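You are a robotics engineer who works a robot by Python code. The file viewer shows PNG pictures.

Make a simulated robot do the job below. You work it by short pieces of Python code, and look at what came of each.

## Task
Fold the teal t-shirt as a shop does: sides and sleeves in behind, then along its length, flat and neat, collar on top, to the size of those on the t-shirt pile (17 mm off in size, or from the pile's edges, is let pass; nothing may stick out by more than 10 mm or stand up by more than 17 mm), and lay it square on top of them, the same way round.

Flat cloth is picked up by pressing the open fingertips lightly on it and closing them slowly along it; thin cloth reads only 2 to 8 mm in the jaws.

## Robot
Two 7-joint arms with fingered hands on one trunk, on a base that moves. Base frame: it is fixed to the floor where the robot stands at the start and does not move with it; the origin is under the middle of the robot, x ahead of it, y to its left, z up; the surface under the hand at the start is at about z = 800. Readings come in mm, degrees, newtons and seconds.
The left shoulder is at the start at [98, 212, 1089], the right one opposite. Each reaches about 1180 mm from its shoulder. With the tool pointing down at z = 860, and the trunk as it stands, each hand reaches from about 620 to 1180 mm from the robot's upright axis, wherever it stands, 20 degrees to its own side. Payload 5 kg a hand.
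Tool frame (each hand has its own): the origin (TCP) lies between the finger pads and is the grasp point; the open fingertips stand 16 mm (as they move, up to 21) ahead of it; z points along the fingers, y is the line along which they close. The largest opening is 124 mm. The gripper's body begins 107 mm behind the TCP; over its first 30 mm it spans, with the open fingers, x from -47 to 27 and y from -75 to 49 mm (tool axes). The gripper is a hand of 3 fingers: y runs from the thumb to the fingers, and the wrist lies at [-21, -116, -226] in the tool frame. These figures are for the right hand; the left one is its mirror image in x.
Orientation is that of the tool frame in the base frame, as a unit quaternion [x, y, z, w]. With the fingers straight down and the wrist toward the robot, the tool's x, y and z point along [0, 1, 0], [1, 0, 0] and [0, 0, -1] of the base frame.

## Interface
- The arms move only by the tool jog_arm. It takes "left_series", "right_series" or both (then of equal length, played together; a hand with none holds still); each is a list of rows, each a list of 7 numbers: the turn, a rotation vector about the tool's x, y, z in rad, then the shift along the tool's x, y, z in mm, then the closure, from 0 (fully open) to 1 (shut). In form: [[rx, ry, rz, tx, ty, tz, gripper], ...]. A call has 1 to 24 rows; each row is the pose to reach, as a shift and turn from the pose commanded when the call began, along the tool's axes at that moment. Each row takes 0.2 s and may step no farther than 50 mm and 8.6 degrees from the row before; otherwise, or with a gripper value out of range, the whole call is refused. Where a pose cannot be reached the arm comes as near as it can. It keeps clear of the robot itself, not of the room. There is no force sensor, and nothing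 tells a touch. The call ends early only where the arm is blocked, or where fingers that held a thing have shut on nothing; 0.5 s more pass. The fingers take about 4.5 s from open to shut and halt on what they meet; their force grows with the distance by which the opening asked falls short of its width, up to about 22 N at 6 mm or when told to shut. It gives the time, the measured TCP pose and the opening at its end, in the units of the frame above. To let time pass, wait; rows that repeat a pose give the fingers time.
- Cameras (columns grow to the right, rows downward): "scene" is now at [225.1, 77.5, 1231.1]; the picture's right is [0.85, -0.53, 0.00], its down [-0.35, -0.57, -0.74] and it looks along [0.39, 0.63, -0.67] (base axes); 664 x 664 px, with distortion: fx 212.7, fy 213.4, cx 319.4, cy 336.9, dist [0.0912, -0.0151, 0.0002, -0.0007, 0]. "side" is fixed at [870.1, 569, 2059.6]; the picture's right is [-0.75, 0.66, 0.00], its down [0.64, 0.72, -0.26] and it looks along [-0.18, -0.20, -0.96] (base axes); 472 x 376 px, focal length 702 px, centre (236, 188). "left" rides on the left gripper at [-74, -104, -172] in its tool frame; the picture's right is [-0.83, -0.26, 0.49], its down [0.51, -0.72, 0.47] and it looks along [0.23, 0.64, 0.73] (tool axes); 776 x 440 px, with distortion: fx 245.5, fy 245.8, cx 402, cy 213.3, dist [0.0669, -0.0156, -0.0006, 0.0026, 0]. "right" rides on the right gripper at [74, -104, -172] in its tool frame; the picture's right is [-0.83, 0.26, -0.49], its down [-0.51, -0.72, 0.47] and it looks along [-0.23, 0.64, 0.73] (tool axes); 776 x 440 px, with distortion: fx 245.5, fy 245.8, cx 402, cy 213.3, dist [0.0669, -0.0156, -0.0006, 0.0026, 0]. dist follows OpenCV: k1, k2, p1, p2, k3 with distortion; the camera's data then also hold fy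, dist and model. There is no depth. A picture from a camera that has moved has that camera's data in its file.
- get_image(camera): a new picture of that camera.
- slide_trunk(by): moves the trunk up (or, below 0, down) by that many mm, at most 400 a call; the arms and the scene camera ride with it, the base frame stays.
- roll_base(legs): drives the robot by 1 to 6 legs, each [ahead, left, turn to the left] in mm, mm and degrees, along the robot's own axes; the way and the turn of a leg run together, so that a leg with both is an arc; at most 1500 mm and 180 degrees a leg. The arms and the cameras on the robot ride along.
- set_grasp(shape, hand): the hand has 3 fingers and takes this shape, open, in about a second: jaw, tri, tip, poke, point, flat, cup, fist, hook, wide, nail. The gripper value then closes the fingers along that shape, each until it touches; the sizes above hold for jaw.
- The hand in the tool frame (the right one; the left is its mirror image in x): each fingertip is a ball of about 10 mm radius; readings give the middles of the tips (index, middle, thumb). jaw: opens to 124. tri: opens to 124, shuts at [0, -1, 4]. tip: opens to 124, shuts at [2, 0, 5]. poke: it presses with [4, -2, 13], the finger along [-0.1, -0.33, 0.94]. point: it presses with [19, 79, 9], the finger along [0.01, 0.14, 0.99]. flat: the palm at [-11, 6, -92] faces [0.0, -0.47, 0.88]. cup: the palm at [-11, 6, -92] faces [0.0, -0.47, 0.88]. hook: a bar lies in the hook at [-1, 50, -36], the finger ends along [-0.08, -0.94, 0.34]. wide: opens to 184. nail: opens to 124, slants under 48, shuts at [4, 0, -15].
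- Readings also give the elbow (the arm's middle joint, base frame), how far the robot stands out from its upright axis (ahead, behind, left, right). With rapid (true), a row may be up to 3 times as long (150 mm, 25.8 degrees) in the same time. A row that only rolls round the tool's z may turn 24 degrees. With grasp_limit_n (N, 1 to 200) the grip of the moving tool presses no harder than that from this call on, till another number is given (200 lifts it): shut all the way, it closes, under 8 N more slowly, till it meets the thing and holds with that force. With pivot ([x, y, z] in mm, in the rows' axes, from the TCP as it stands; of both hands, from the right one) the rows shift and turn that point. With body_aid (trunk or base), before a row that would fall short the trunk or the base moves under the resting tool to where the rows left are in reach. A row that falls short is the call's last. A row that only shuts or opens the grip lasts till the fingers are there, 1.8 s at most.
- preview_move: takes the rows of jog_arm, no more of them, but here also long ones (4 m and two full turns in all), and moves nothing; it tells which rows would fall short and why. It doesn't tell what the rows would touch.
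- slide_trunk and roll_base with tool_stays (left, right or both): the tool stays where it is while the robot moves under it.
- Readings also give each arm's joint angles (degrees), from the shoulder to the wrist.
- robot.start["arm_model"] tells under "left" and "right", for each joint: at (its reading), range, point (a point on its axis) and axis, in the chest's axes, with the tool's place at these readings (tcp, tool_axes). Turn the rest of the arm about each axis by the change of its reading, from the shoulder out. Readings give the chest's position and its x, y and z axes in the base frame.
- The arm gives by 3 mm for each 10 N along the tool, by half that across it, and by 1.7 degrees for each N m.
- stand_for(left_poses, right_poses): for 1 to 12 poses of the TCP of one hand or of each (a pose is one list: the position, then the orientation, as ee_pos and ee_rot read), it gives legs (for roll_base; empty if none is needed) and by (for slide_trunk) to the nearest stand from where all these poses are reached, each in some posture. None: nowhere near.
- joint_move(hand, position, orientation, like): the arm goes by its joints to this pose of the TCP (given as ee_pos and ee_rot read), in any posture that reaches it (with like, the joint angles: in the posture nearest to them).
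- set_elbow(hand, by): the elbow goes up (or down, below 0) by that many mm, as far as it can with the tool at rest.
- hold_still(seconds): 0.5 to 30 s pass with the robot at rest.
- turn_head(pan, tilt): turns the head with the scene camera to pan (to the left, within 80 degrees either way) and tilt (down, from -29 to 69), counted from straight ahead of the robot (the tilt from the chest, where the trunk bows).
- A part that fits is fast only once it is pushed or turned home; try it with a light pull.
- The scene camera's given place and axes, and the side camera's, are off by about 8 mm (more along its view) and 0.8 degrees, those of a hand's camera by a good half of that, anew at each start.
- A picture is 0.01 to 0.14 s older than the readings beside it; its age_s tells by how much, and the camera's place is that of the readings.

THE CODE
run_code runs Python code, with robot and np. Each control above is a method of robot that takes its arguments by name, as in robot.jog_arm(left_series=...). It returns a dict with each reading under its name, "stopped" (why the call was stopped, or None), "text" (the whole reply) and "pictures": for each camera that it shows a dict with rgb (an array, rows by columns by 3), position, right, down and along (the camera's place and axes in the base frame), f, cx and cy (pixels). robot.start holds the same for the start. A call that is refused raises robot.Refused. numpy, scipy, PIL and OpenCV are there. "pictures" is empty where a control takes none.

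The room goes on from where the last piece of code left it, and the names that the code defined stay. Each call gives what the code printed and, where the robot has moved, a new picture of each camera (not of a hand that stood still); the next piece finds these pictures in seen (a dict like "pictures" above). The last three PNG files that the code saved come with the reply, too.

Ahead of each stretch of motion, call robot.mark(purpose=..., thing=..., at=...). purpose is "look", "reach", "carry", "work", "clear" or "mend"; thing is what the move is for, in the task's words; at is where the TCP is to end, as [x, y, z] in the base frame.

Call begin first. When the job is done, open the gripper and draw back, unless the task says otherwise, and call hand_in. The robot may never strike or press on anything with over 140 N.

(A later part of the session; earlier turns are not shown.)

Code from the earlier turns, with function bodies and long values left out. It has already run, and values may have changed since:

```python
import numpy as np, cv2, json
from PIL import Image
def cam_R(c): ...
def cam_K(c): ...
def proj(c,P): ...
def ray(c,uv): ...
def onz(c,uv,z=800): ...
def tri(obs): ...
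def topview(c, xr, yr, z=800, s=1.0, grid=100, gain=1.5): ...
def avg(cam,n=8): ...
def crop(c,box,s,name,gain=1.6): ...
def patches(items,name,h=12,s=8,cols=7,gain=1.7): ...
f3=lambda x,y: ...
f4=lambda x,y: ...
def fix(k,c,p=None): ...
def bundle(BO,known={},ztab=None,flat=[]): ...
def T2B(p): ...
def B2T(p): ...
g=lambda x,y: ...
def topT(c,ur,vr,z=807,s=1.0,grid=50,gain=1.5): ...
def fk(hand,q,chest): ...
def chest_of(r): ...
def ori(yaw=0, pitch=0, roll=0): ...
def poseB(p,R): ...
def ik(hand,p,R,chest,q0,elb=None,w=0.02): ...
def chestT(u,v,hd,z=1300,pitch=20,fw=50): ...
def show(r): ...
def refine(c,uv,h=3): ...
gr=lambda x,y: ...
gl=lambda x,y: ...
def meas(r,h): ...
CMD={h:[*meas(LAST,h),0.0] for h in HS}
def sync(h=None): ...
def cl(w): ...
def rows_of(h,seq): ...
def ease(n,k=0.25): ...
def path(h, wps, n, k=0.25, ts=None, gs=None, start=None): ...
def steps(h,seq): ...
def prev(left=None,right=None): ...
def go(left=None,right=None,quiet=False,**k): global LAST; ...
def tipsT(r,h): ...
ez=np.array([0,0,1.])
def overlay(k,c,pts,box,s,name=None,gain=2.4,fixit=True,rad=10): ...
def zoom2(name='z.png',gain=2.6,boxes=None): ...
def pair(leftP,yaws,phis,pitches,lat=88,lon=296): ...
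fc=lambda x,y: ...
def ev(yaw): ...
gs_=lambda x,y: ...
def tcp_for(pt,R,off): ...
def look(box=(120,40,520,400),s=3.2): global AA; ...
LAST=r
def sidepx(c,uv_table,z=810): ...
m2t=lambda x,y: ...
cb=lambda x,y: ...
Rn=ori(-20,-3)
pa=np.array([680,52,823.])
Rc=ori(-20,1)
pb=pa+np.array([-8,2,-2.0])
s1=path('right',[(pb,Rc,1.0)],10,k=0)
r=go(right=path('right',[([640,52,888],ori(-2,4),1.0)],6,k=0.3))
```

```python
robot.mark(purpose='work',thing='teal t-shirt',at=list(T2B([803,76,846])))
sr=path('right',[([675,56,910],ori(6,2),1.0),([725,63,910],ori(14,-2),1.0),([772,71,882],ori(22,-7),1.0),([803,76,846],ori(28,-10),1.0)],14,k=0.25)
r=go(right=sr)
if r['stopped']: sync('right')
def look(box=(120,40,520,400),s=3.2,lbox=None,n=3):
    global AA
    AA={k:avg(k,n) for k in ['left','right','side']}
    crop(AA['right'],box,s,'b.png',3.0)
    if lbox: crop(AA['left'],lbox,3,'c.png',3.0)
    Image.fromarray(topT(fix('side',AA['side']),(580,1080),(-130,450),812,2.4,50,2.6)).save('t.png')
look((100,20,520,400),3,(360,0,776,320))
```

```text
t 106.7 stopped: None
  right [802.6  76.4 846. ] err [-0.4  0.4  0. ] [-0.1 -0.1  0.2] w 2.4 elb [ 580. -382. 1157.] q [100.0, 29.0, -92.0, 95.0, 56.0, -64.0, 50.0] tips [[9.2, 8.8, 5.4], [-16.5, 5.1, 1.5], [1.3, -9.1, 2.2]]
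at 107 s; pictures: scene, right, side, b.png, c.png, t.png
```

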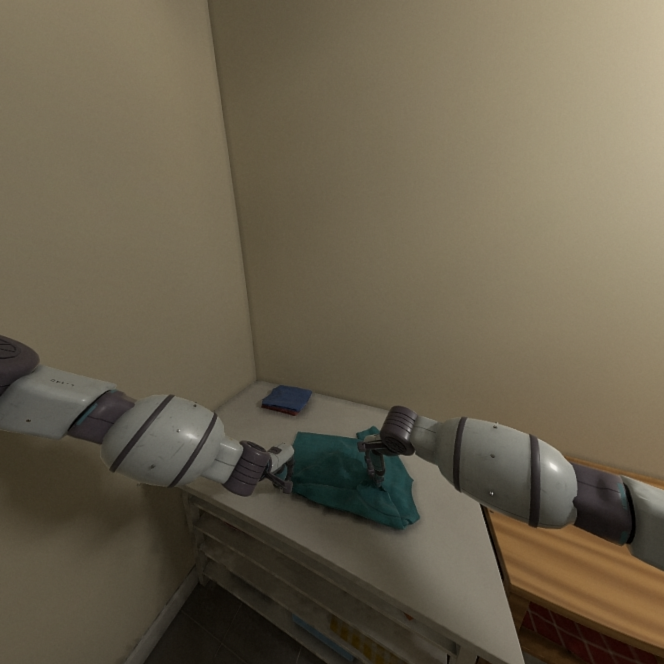

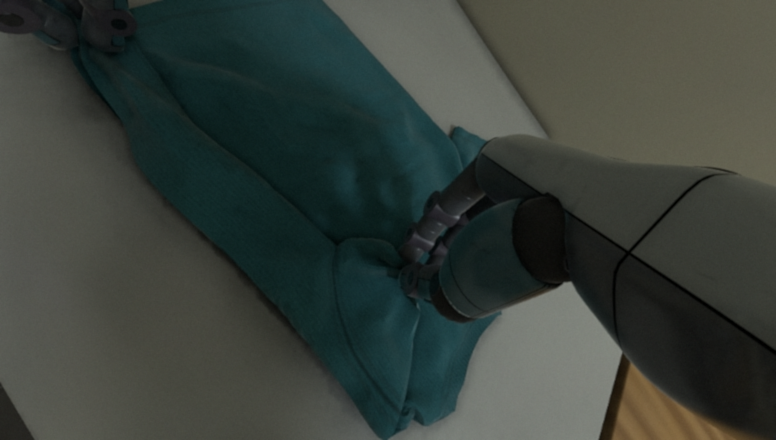

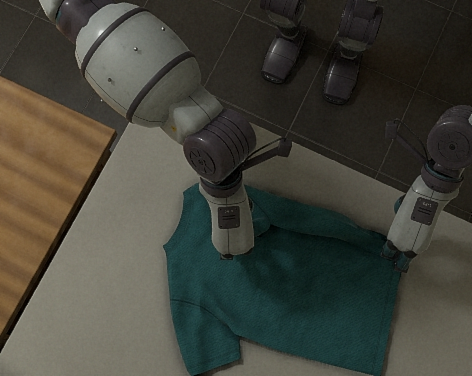

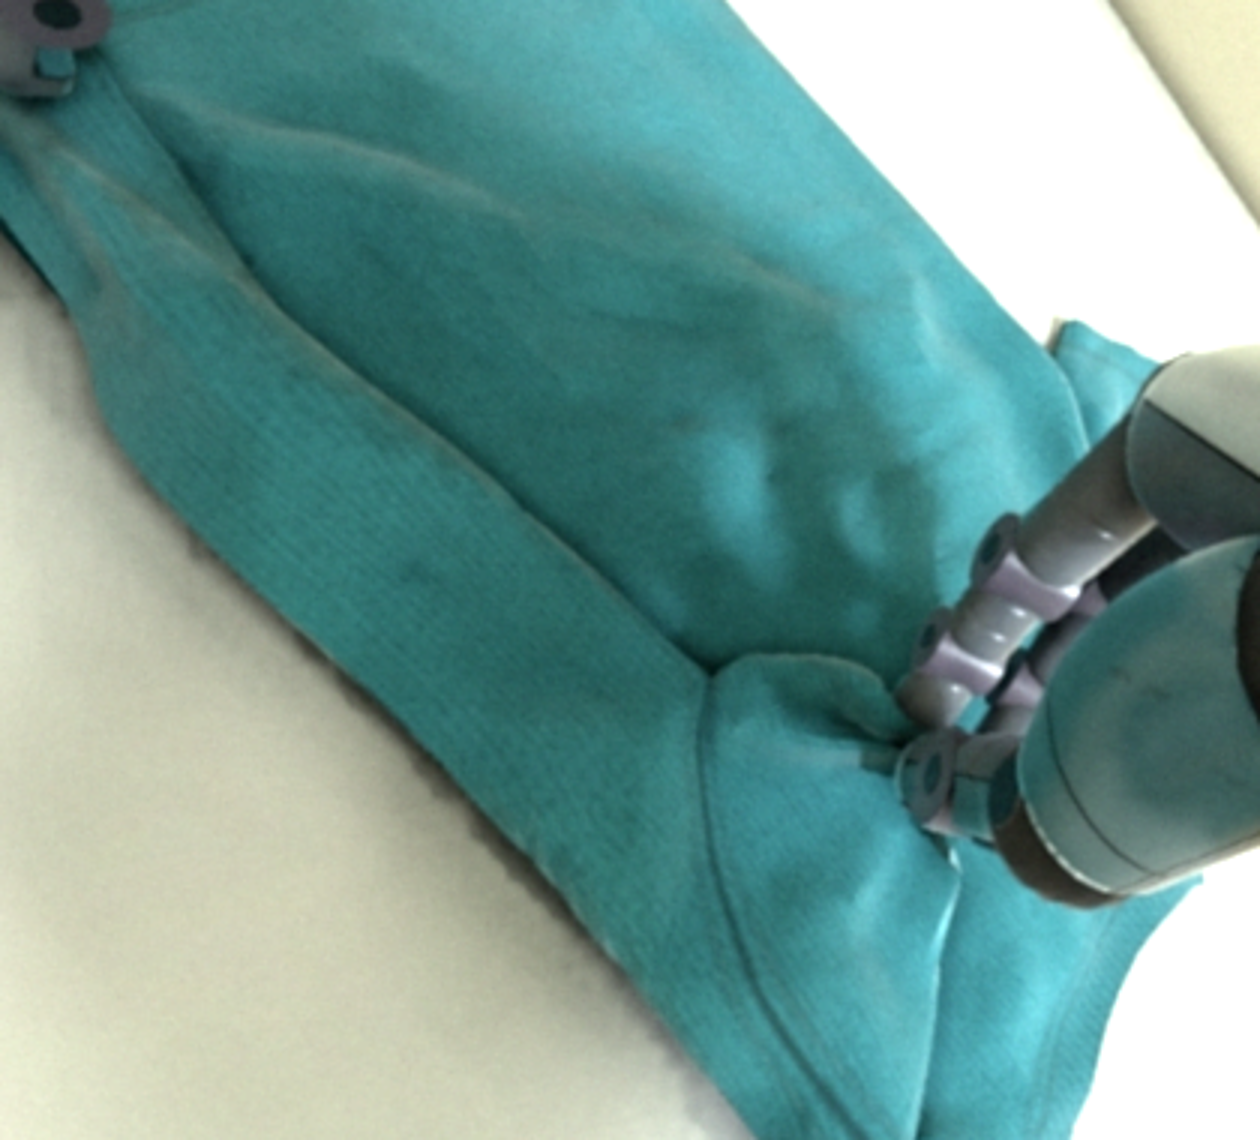

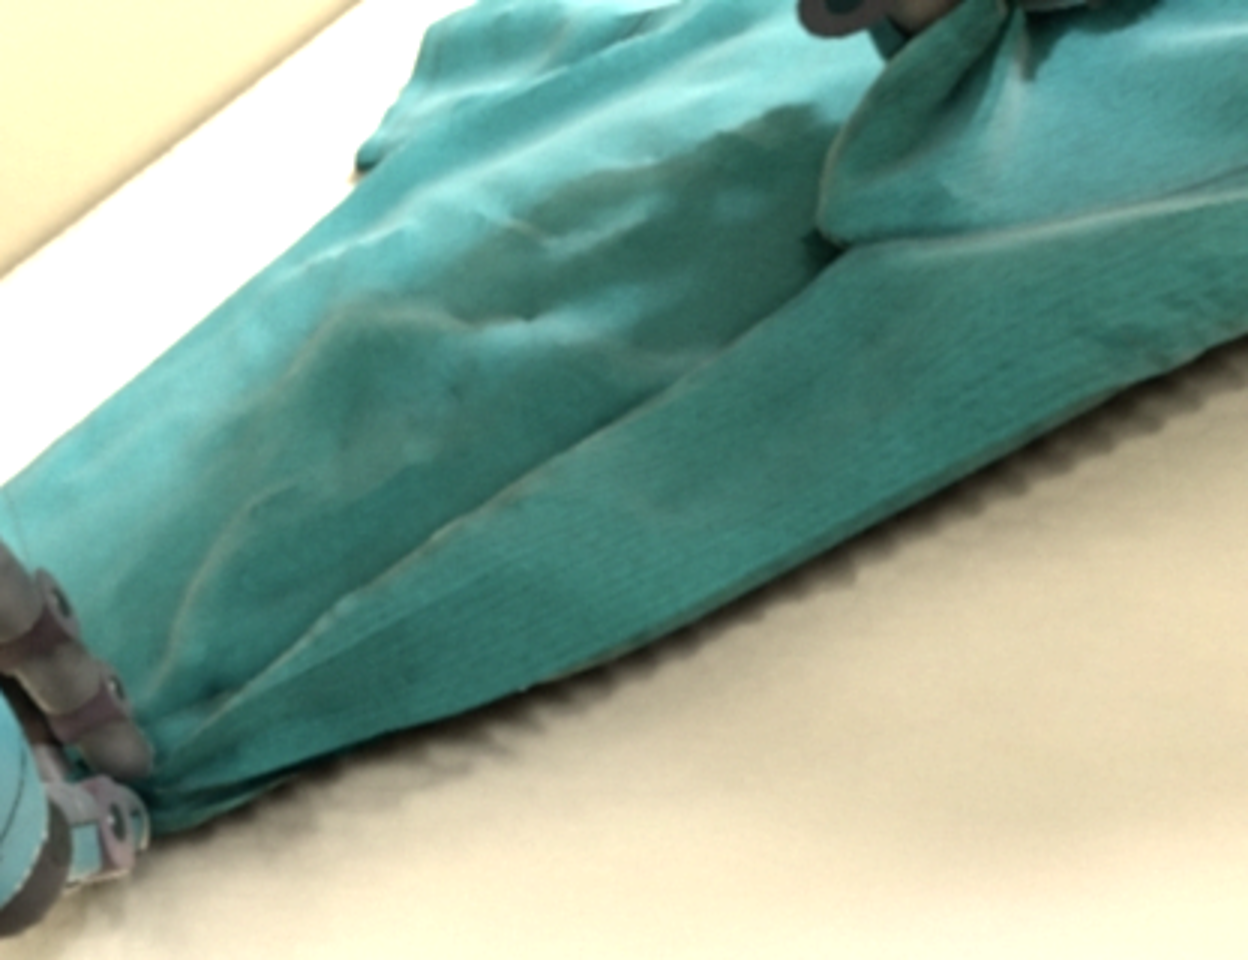

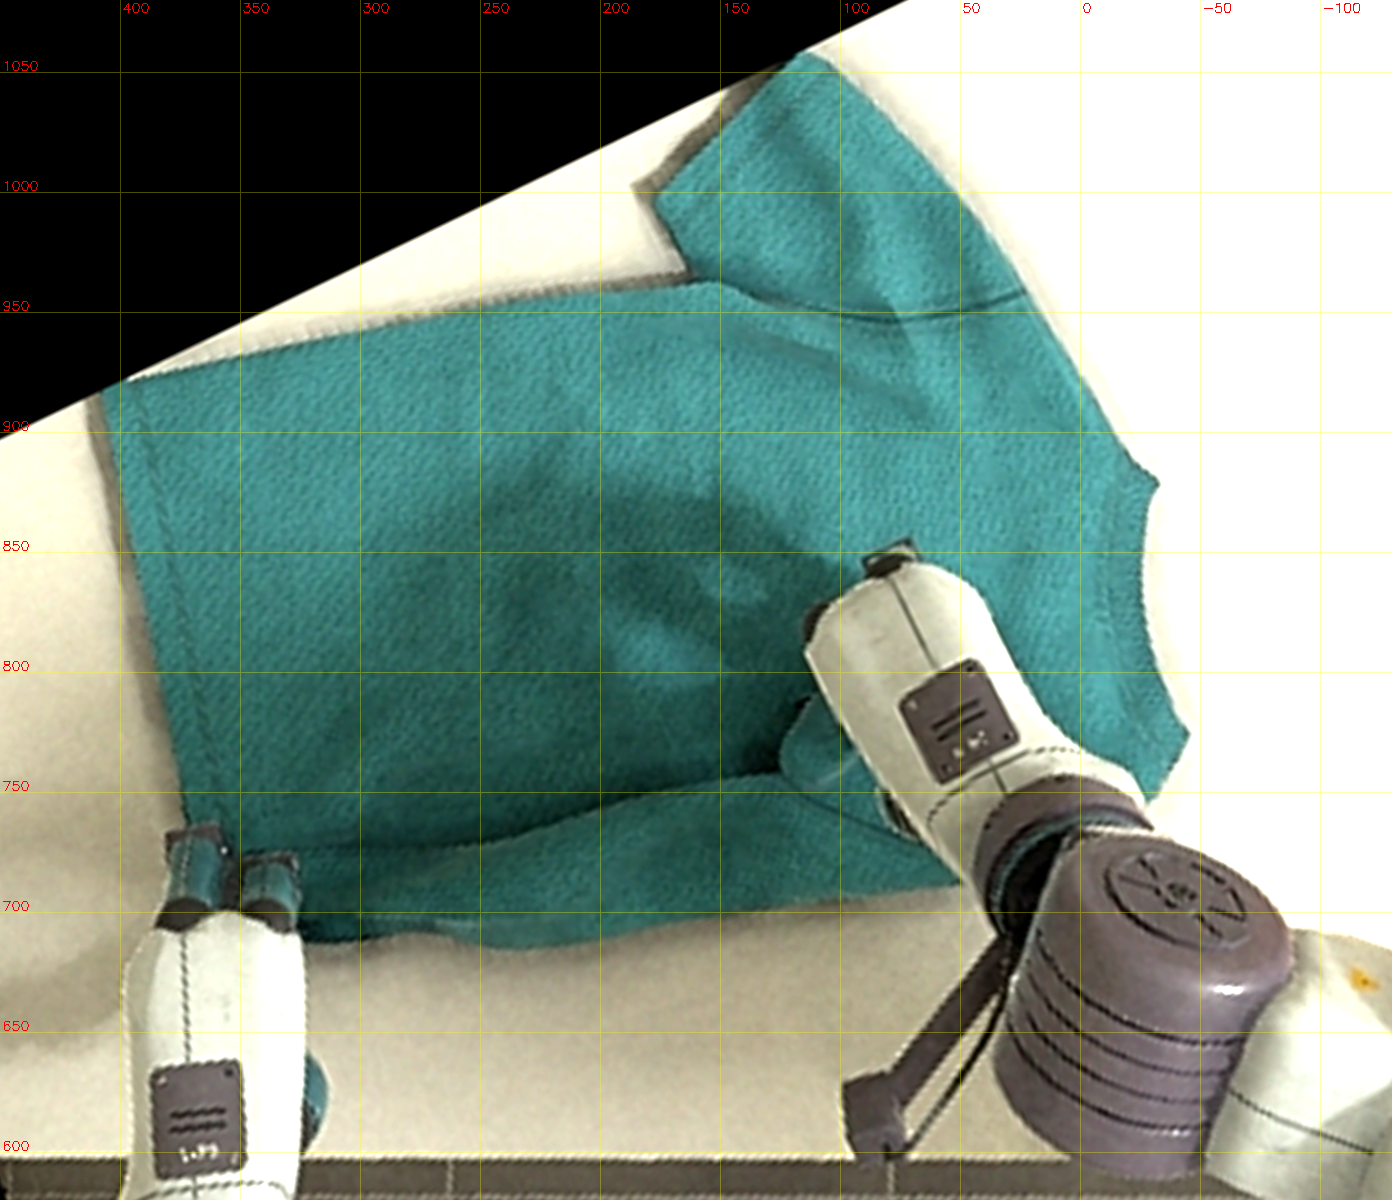

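```python
def drawT(im,ur,vr,s,polys,col=(255,0,0)):
    im=np.ascontiguousarray(im)
    for P in polys:
        q=np.array([[(vr[1]-p[1])*s,(ur[1]-p[0])*s] for p in P]).round().astype(np.int32)
        cv2.polylines(im,[q],False,col,1,cv2.LINE_AA)
    return im
def frame_lines(c0,yaw,lats=(-89,0,89),L=(-10,460)):
    a1,a2=ev(yaw); c0=np.array([c0[0],c0[1],0.])
    return [[c0+l*a1+L[0]*a2,c0+l*a1+L[1]*a2] for l in lats]
FL=frame_lines((827,-39.5),9.6)
ur,vr=(640,920),(-80,400)
a=drawT(topT(fix('right',AA['right']),ur,vr,812,2.2,50,3.0),ur,vr,2.2,FL)
b=drawT(topT(fix('side',AA['side']),ur,vr,812,2.2,50,2.6),ur,vr,2.2,FL)
Image.fromarray(np.vstack([a,b])).save('t.png')
```

```text
at 107 s; pictures: t.png
```

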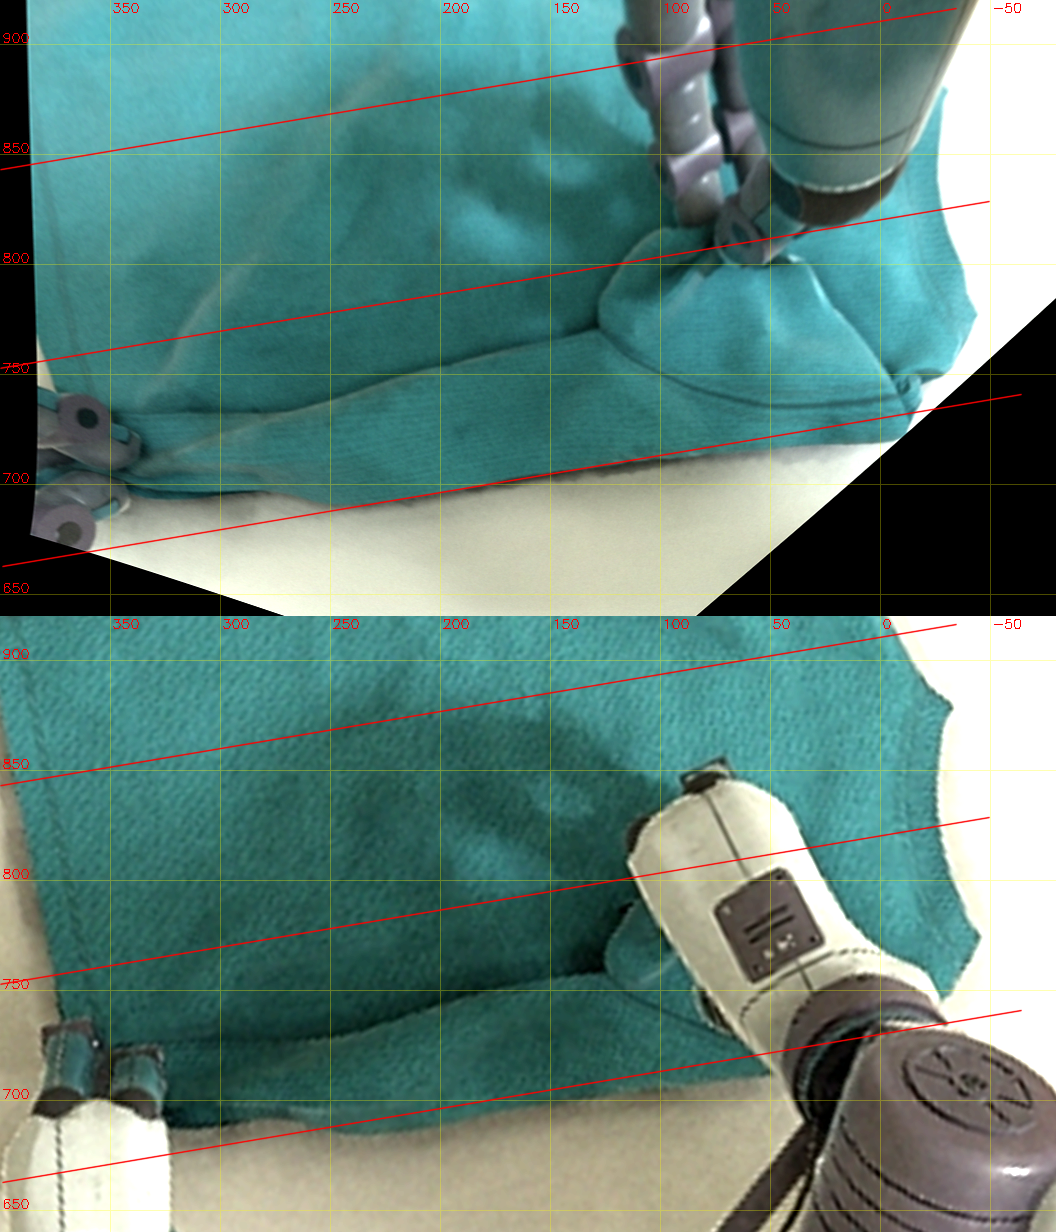

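```python
robot.mark(purpose='work',thing='teal t-shirt',at=list(T2B([818,81,834])))
Rl=ori(9,3); pl=np.array([684,331,823.])
sl=path('left',[(pl,Rl,1.0)],5,k=0.3); sr=path('right',[([818,81,834],ori(30,-8),1.0)],5,k=0.3)
a1,a2=ev(9.6)
sl2=path('left',[(pl+20*a1+ez*1,Rl,cl(52))],10,k=0,start=sl[-1])
sl3=path('left',[(pl+26*a1+ez*45,Rl,cl(52)),(pl+26*a1+30*a2+ez*75,Rl,cl(46))],6,k=0.3,start=sl2[-1])
r=go(sl+sl2+sl3,sr+sr[-1:]*16)
def look2(ur=(620,940),vr=(-80,440),s=2.3,cams=('left','side'),z=812,name='t.png',n=3):
    global AA
    AA={k:avg(k,n) for k in set(cams)}
    Image.fromarray(np.vstack([drawT(topT(fix(k,AA[k]),ur,vr,z,s,50,2.0 if k=='scene' else 2.8),ur,vr,s,FL) for k in cams])).save(name)
look2()
crop(AA['left'],(340,40,776,400),3,'c.png',3.0)
```

```text
t 111.3 stopped: None
  left [703.6 364.9 898.1] err [-1.   0.   0.1] [-0.1  0.1 -0.1] w 46.2 elb [ 310.  619. 1367.] q [-36.0, 121.0, 33.0, 120.0, 36.0, -44.0, 92.0] tips [[-8.9, 34.3, 5.7], [15.9, 32.8, 5.0], [0.1, -33.1, 4.0]]
  right [817.5  80.6 834.1] err [-0.5 -0.4  0.1] [ 0.1  0.1 -0. ] w 2.4 elb [ 580. -379. 1148.] q [99.0, 28.0, -92.0, 92.0, 55.0, -60.0, 48.0] tips [[9.2, 8.8, 5.4], [-16.5, 5.1, 1.5], [1.3, -9.1, 2.2]]
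at 111 s; pictures: scene, right, left, side, t.png, c.png
```

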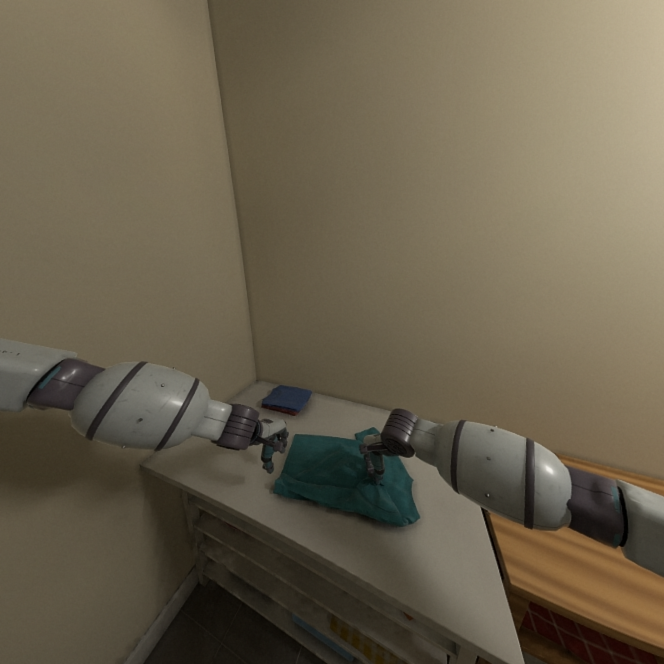

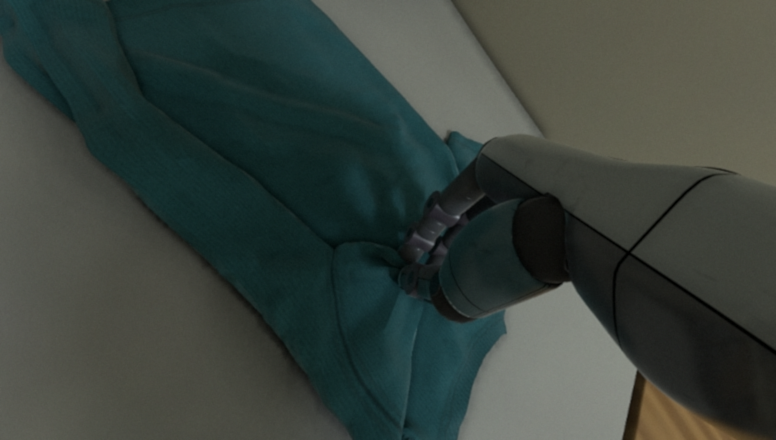

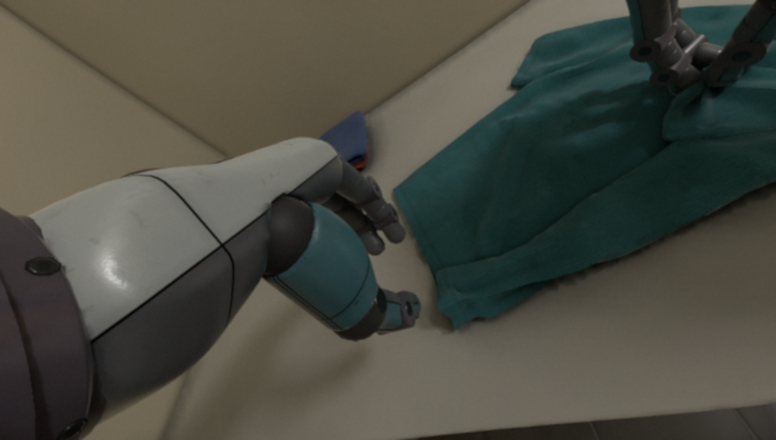

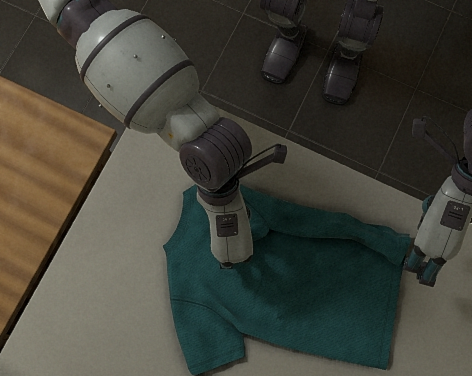

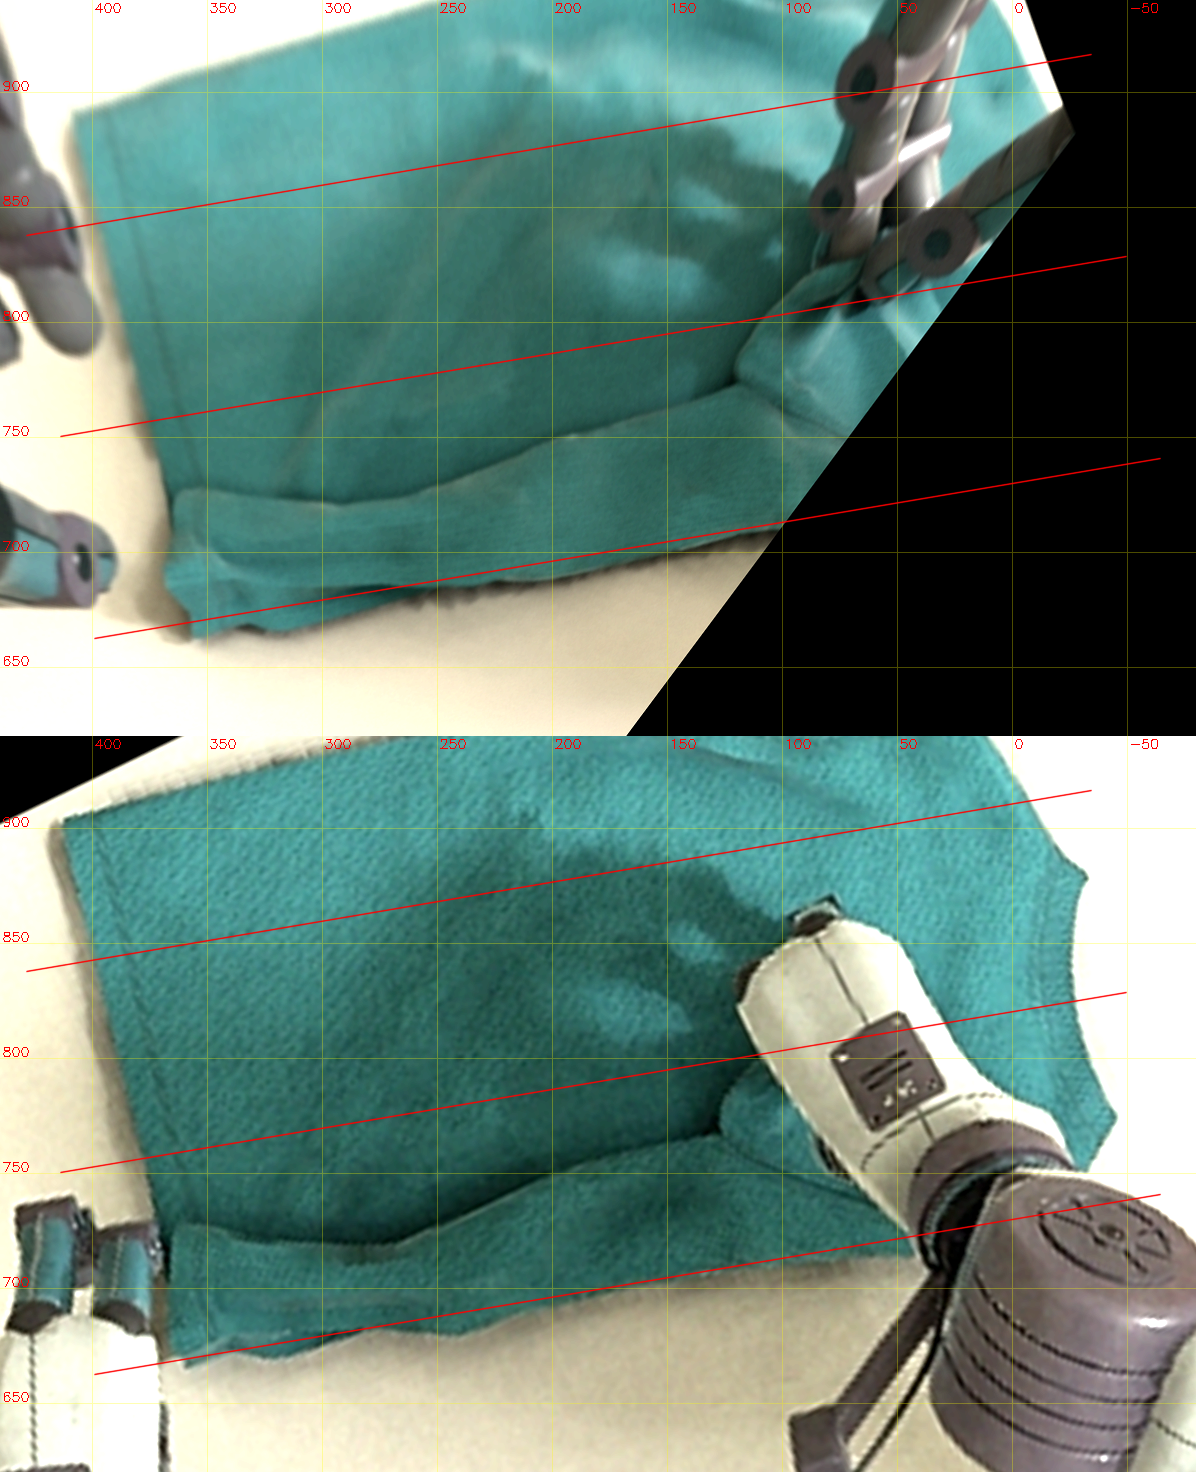

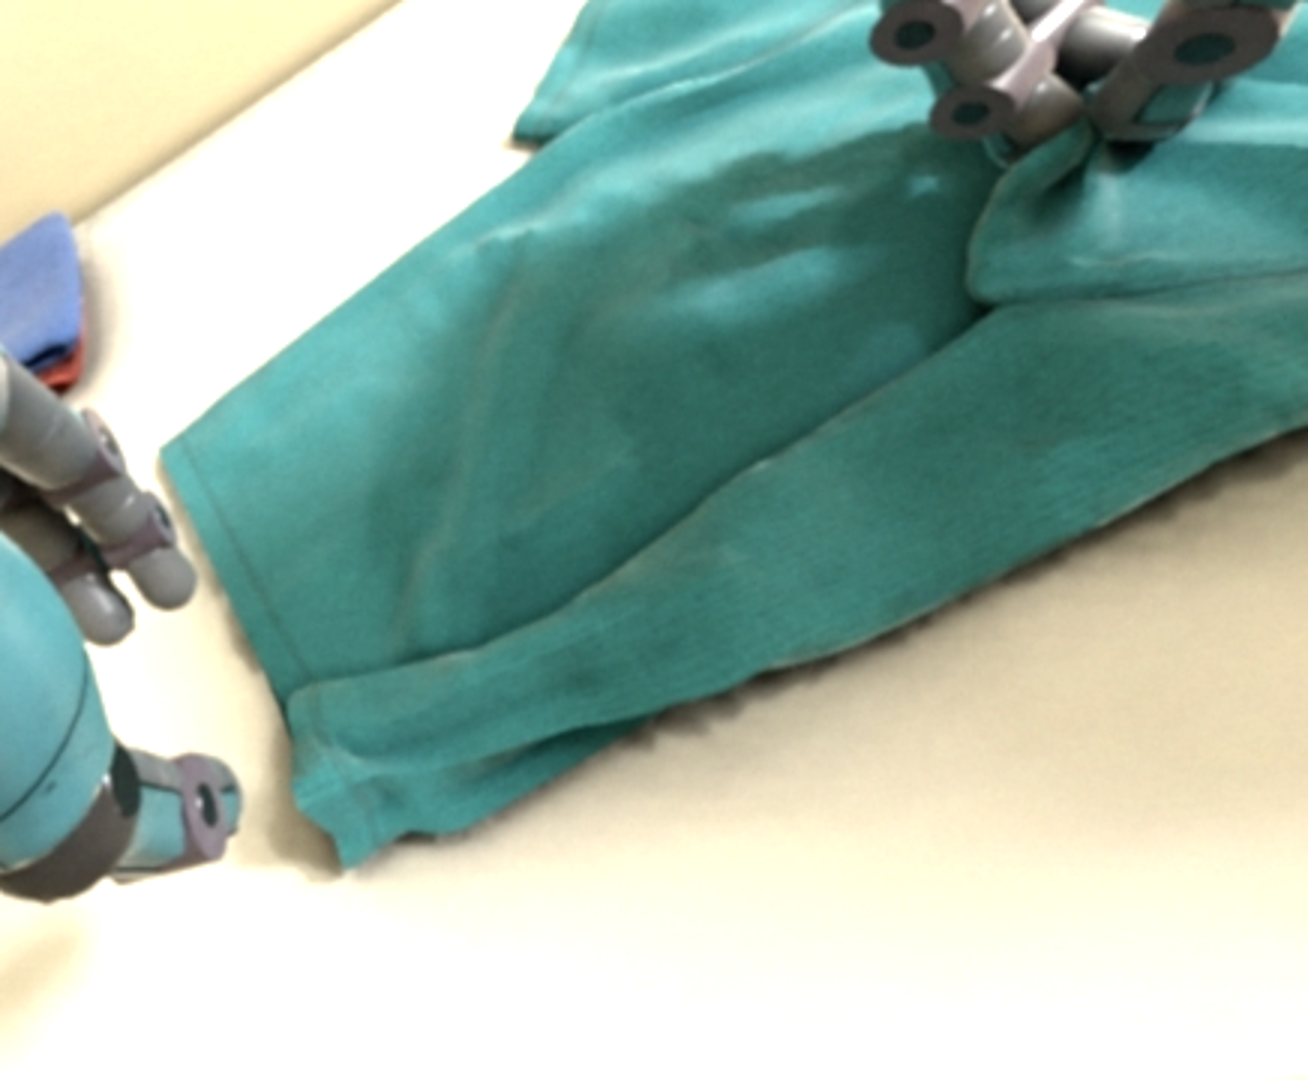

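```python
robot.mark(purpose='clear',thing='teal t-shirt',at=list(T2B([865,108,860])))
Rn=ori(30,-8); f1,_=ev(30); p0=CMD['right'][0].copy()
s1=path('right',[(p0+14*f1+ez*2,Rn,cl(34))],7,k=0)
s2=path('right',[(p0+36*f1+ez*8,ori(30,-5),cl(36)),(p0+55*f1+ez*30,ori(30,-2),cl(36))],5,k=0.3,start=s1[-1])
r=go(right=s1+s2)
AA={k:avg(k,3) for k in ['left','right','side']}
crop(AA['left'],(560,0,776,200),6,'c.png',3.0)
crop(AA['right'],(220,160,560,440),4,'b.png',3.0)
```

```text
t 114.1 stopped: None
  right [865.5 108.6 864.4] err [-0.2  0.1  0.4] [-0.1  0.1 -0. ] w 34.2 elb [ 589. -356. 1156.] q [101.0, 25.0, -90.0, 88.0, 52.0, -57.0, 47.0] tips [[8.7, 26.6, 4.8], [-16.4, 27.3, 4.7], [-1.8, -29.6, 3.6]]
at 114 s; pictures: scene, right, side, c.png, b.png
```

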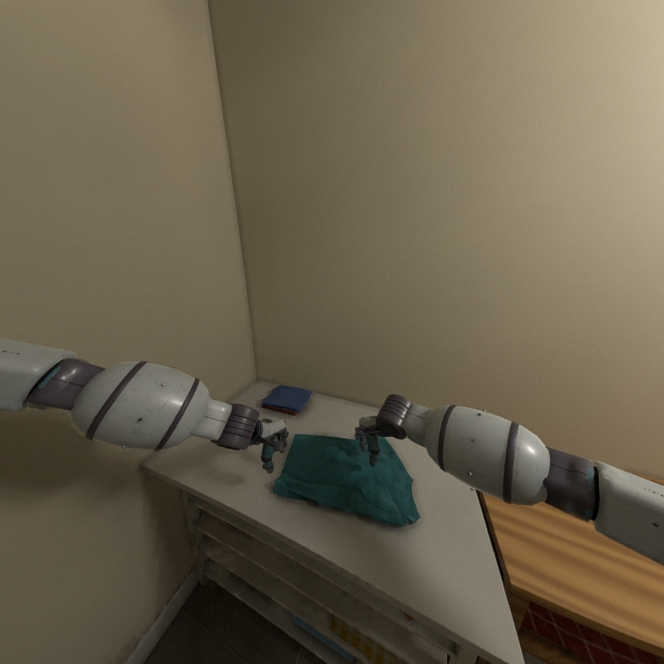

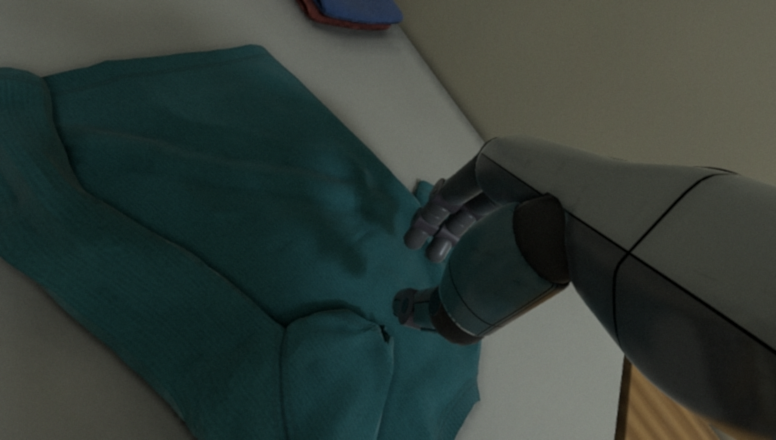

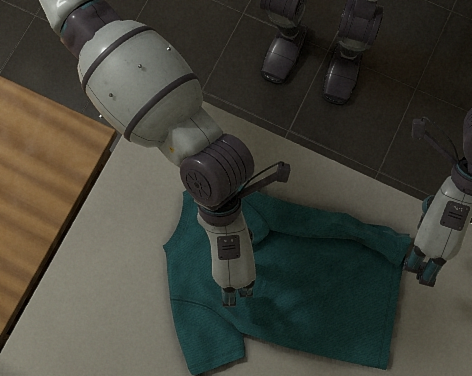

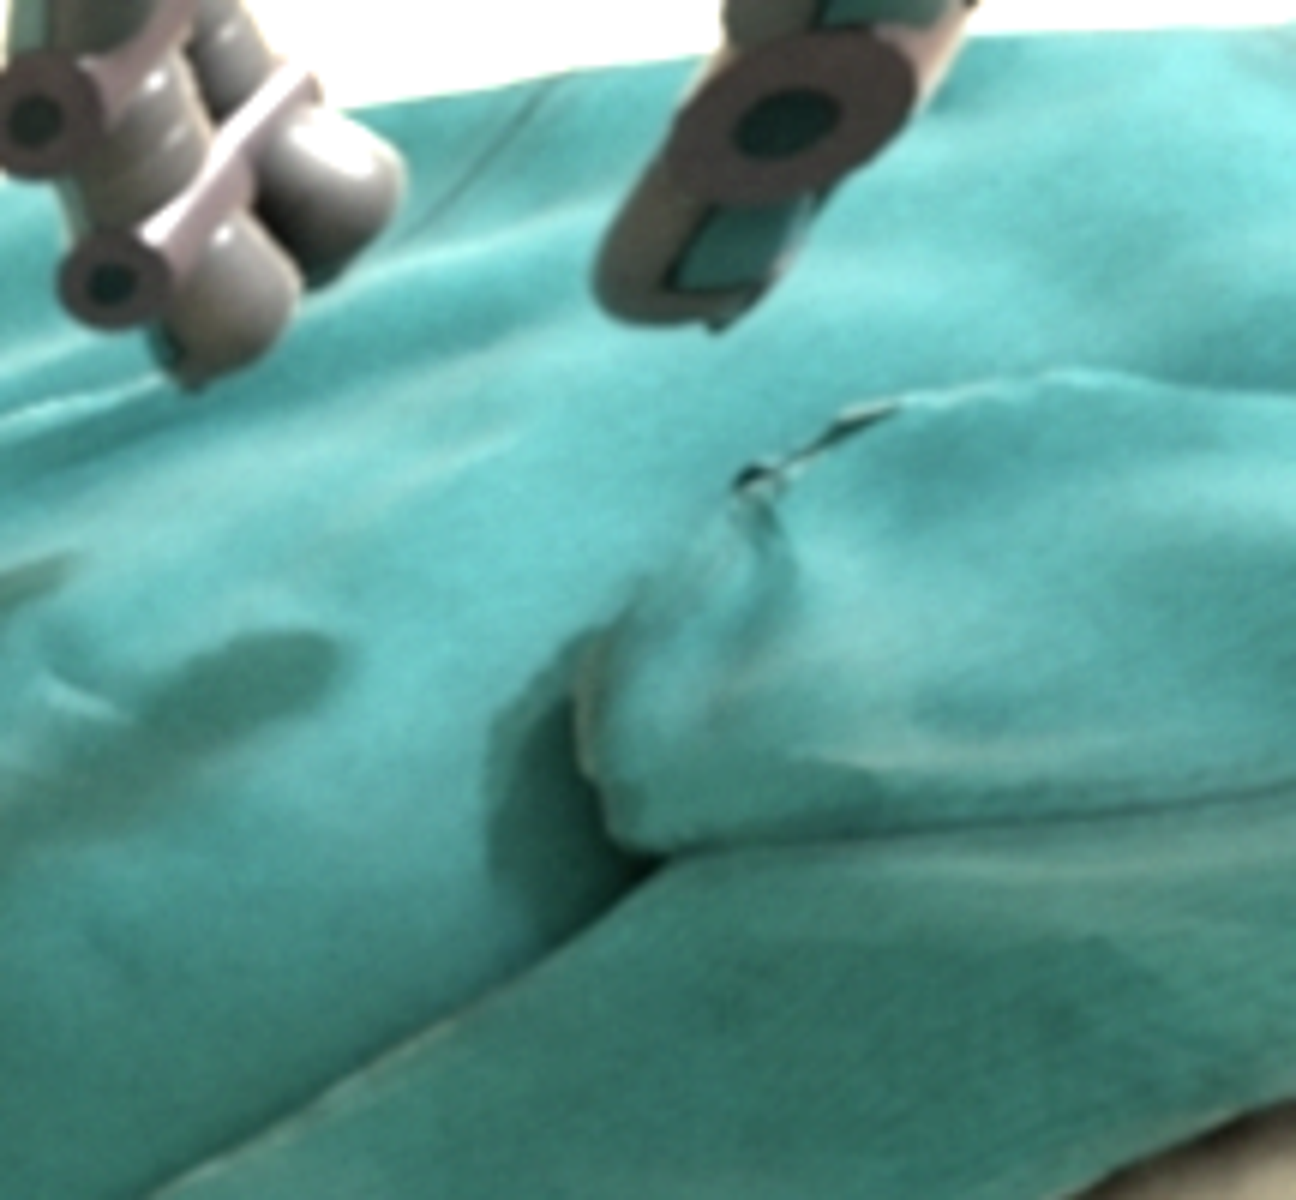

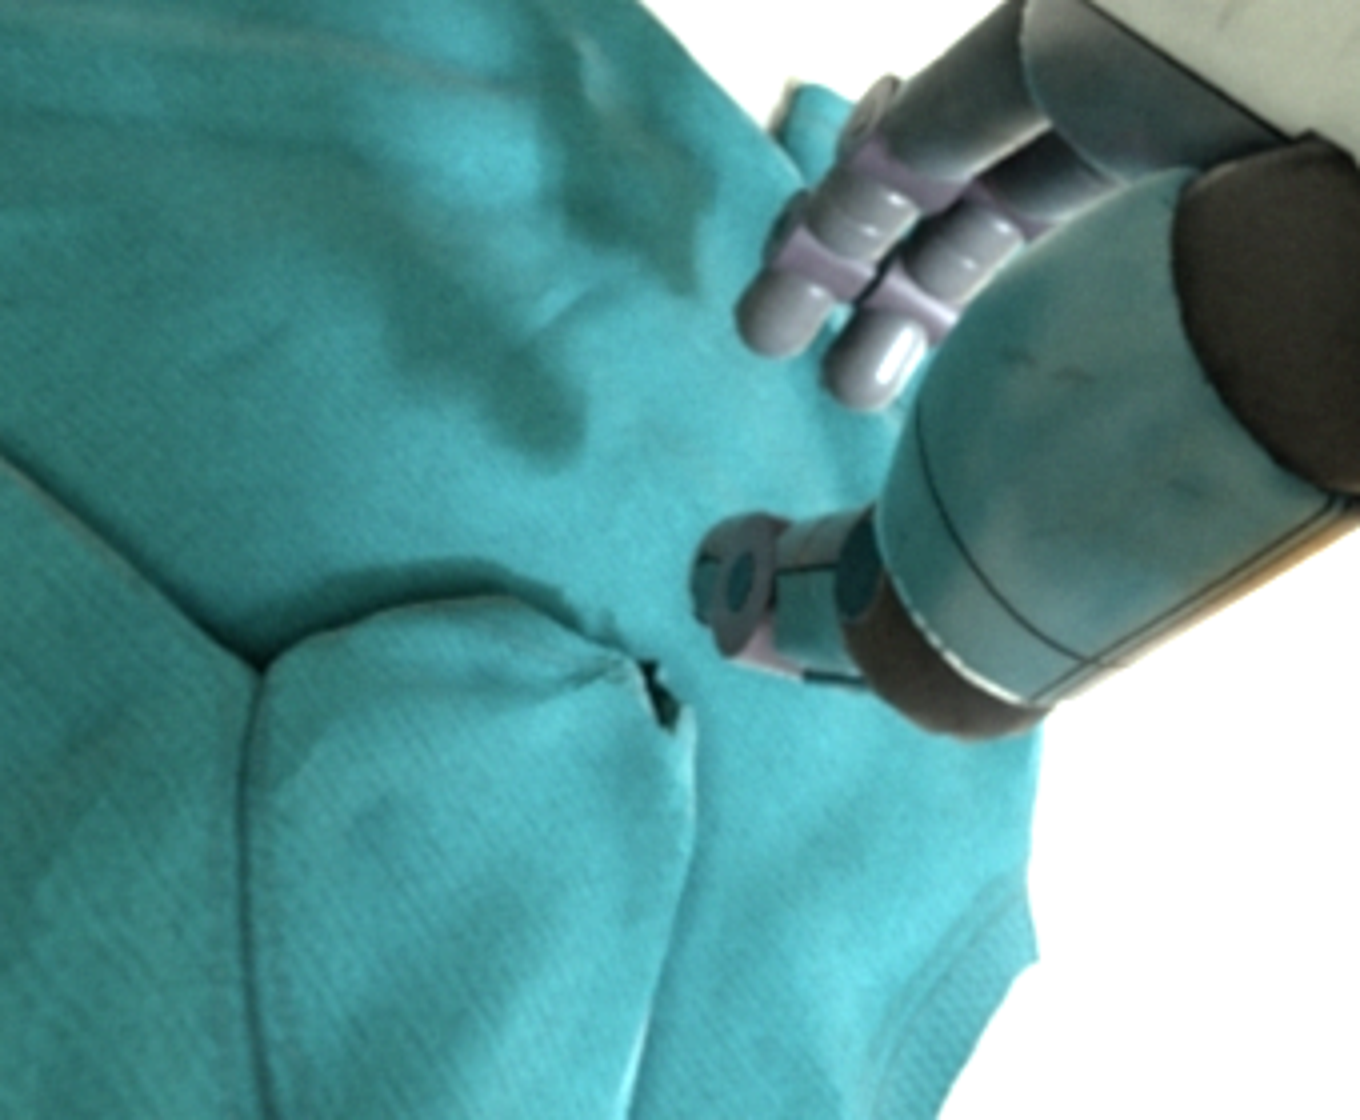

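```python
cl_=fix('left',AA['left']); cr=fix('right',AA['right'])
lc=lambda x,y:((x+.5)/6-.5+560,(y+.5)/6-.5); rc=lambda x,y:((x+.5)/4-.5+220,(y+.5)/4-.5+160)
for n,a,b in [('slit1',(748,478),(648,665)),('slit2',(880,412),(675,720)),('apit',(662,858),(262,668)),('corner',(590,660),(505,597))]:
    p,e=tri([(cl_,lc(*a)),(cr,rc(*b))]); print(n,B2T(p).round(0),e)
ur,vr=(690,900),(-20,200)
Image.fromarray(np.hstack([topT(cr,ur,vr,825,3.3,20,3.0),topT(cl_,ur,vr,825,3.3,20,3.0)])).save('t.png')
c=avg('scene',6); crop(c,(330,440,430,535),10,'s.png',2.6)
```

```text
slit1 [832.  80. 821.] [3.2, 3.2]
slit2 [827.  69. 827.] [3.7, 3.7]
apit [772. 128. 819.] [3.8, 3.8]
corner [815. 110. 817.] [4.0, 4.0]
at 114 s; pictures: t.png, s.png
```

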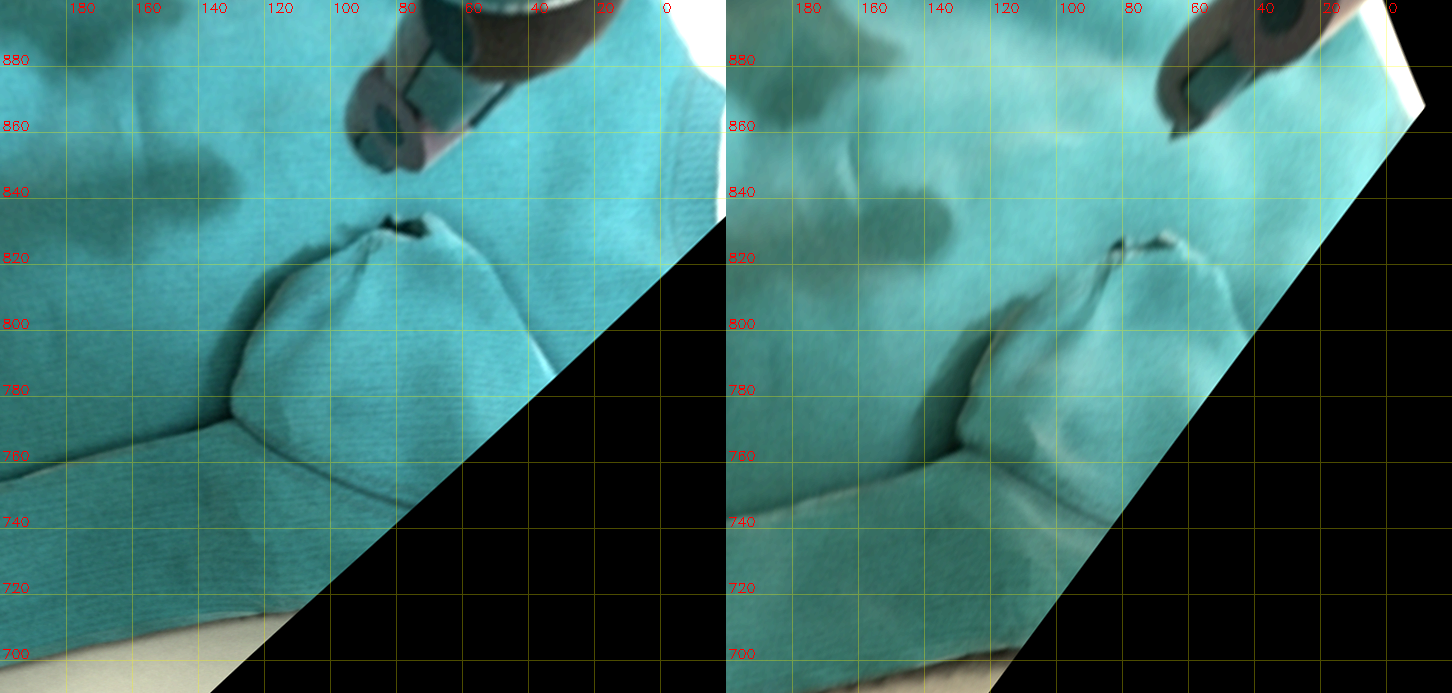

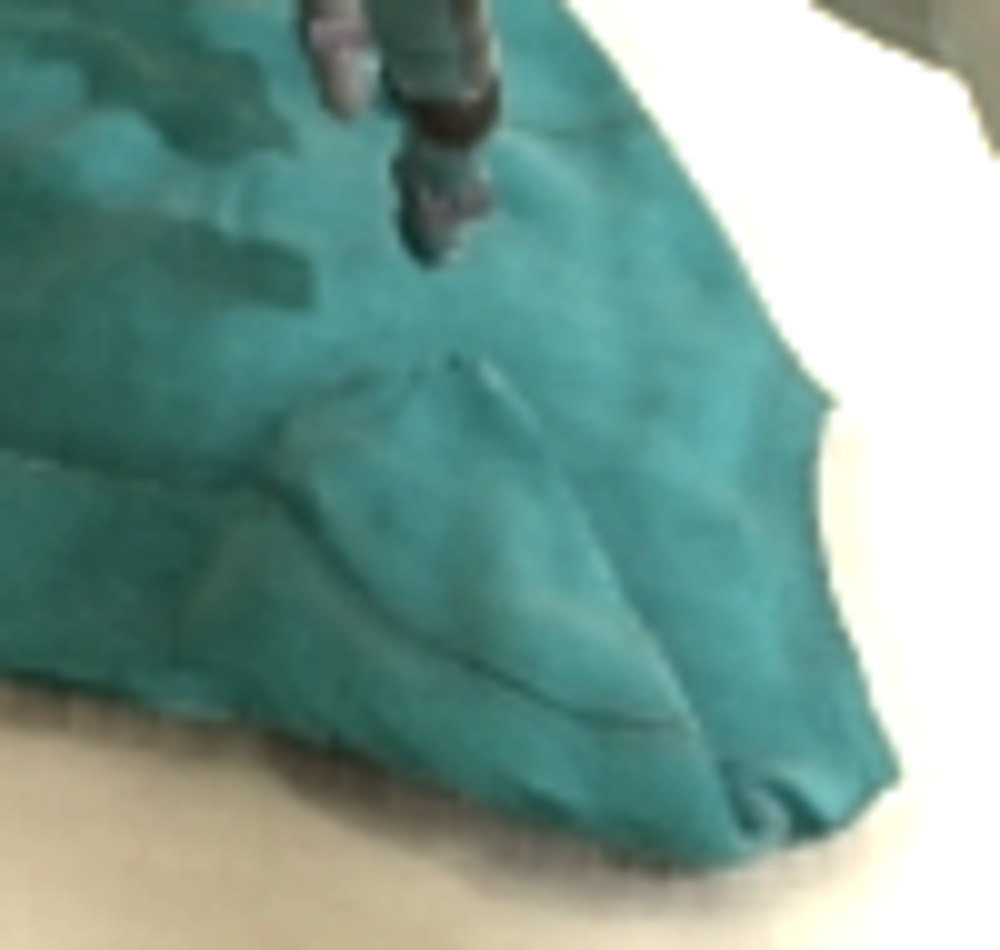

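```python
robot.mark(purpose='reach',thing='teal t-shirt',at=list(T2B([1030,110,870])))
r=robot.roll_base(legs=[[105,15,0]]); LAST=r; show(r); sync()
AA={k:avg(k,4) for k in ['left','right','side','scene']}
ur,vr=(820,1120),(-60,460)
Image.fromarray(np.vstack([topT(fix(k,AA[k]),ur,vr,808,2.2,50,2.8 if k!='scene' else 2.0) for k in ['left','scene']])).save('t.png')
Image.fromarray(np.vstack([topT(fix(k,AA[k]),ur,vr,808,2.2,50,2.8 if k!='scene' else 2.0) for k in ['right','side']])).save('t2.png')
```

```text
t 115.8 stopped: None
left T [806.4 388.8 898.9] w 46.2 elbowT [ 412.  644. 1367.] q [-36.1, 120.8, 33.1, 120.1, 36.5, -44.6, 92.2] tips [[-8.6, 32.6, 6.0], [15.9, 32.8, 5.0], [0.3, -33.2, 3.3]]
right T [967.9 132.3 864.9] w 34.2 elbowT [ 692. -333. 1156.] q [100.6, 25.5, -90.4, 87.9, 52.2, -57.0, 47.3] tips [[8.7, 26.6, 4.8], [-16.4, 27.3, 4.7], [0.3, -28.9, 4.1]]
at 116 s; pictures: scene, right, left, side, t.png, t2.png
```

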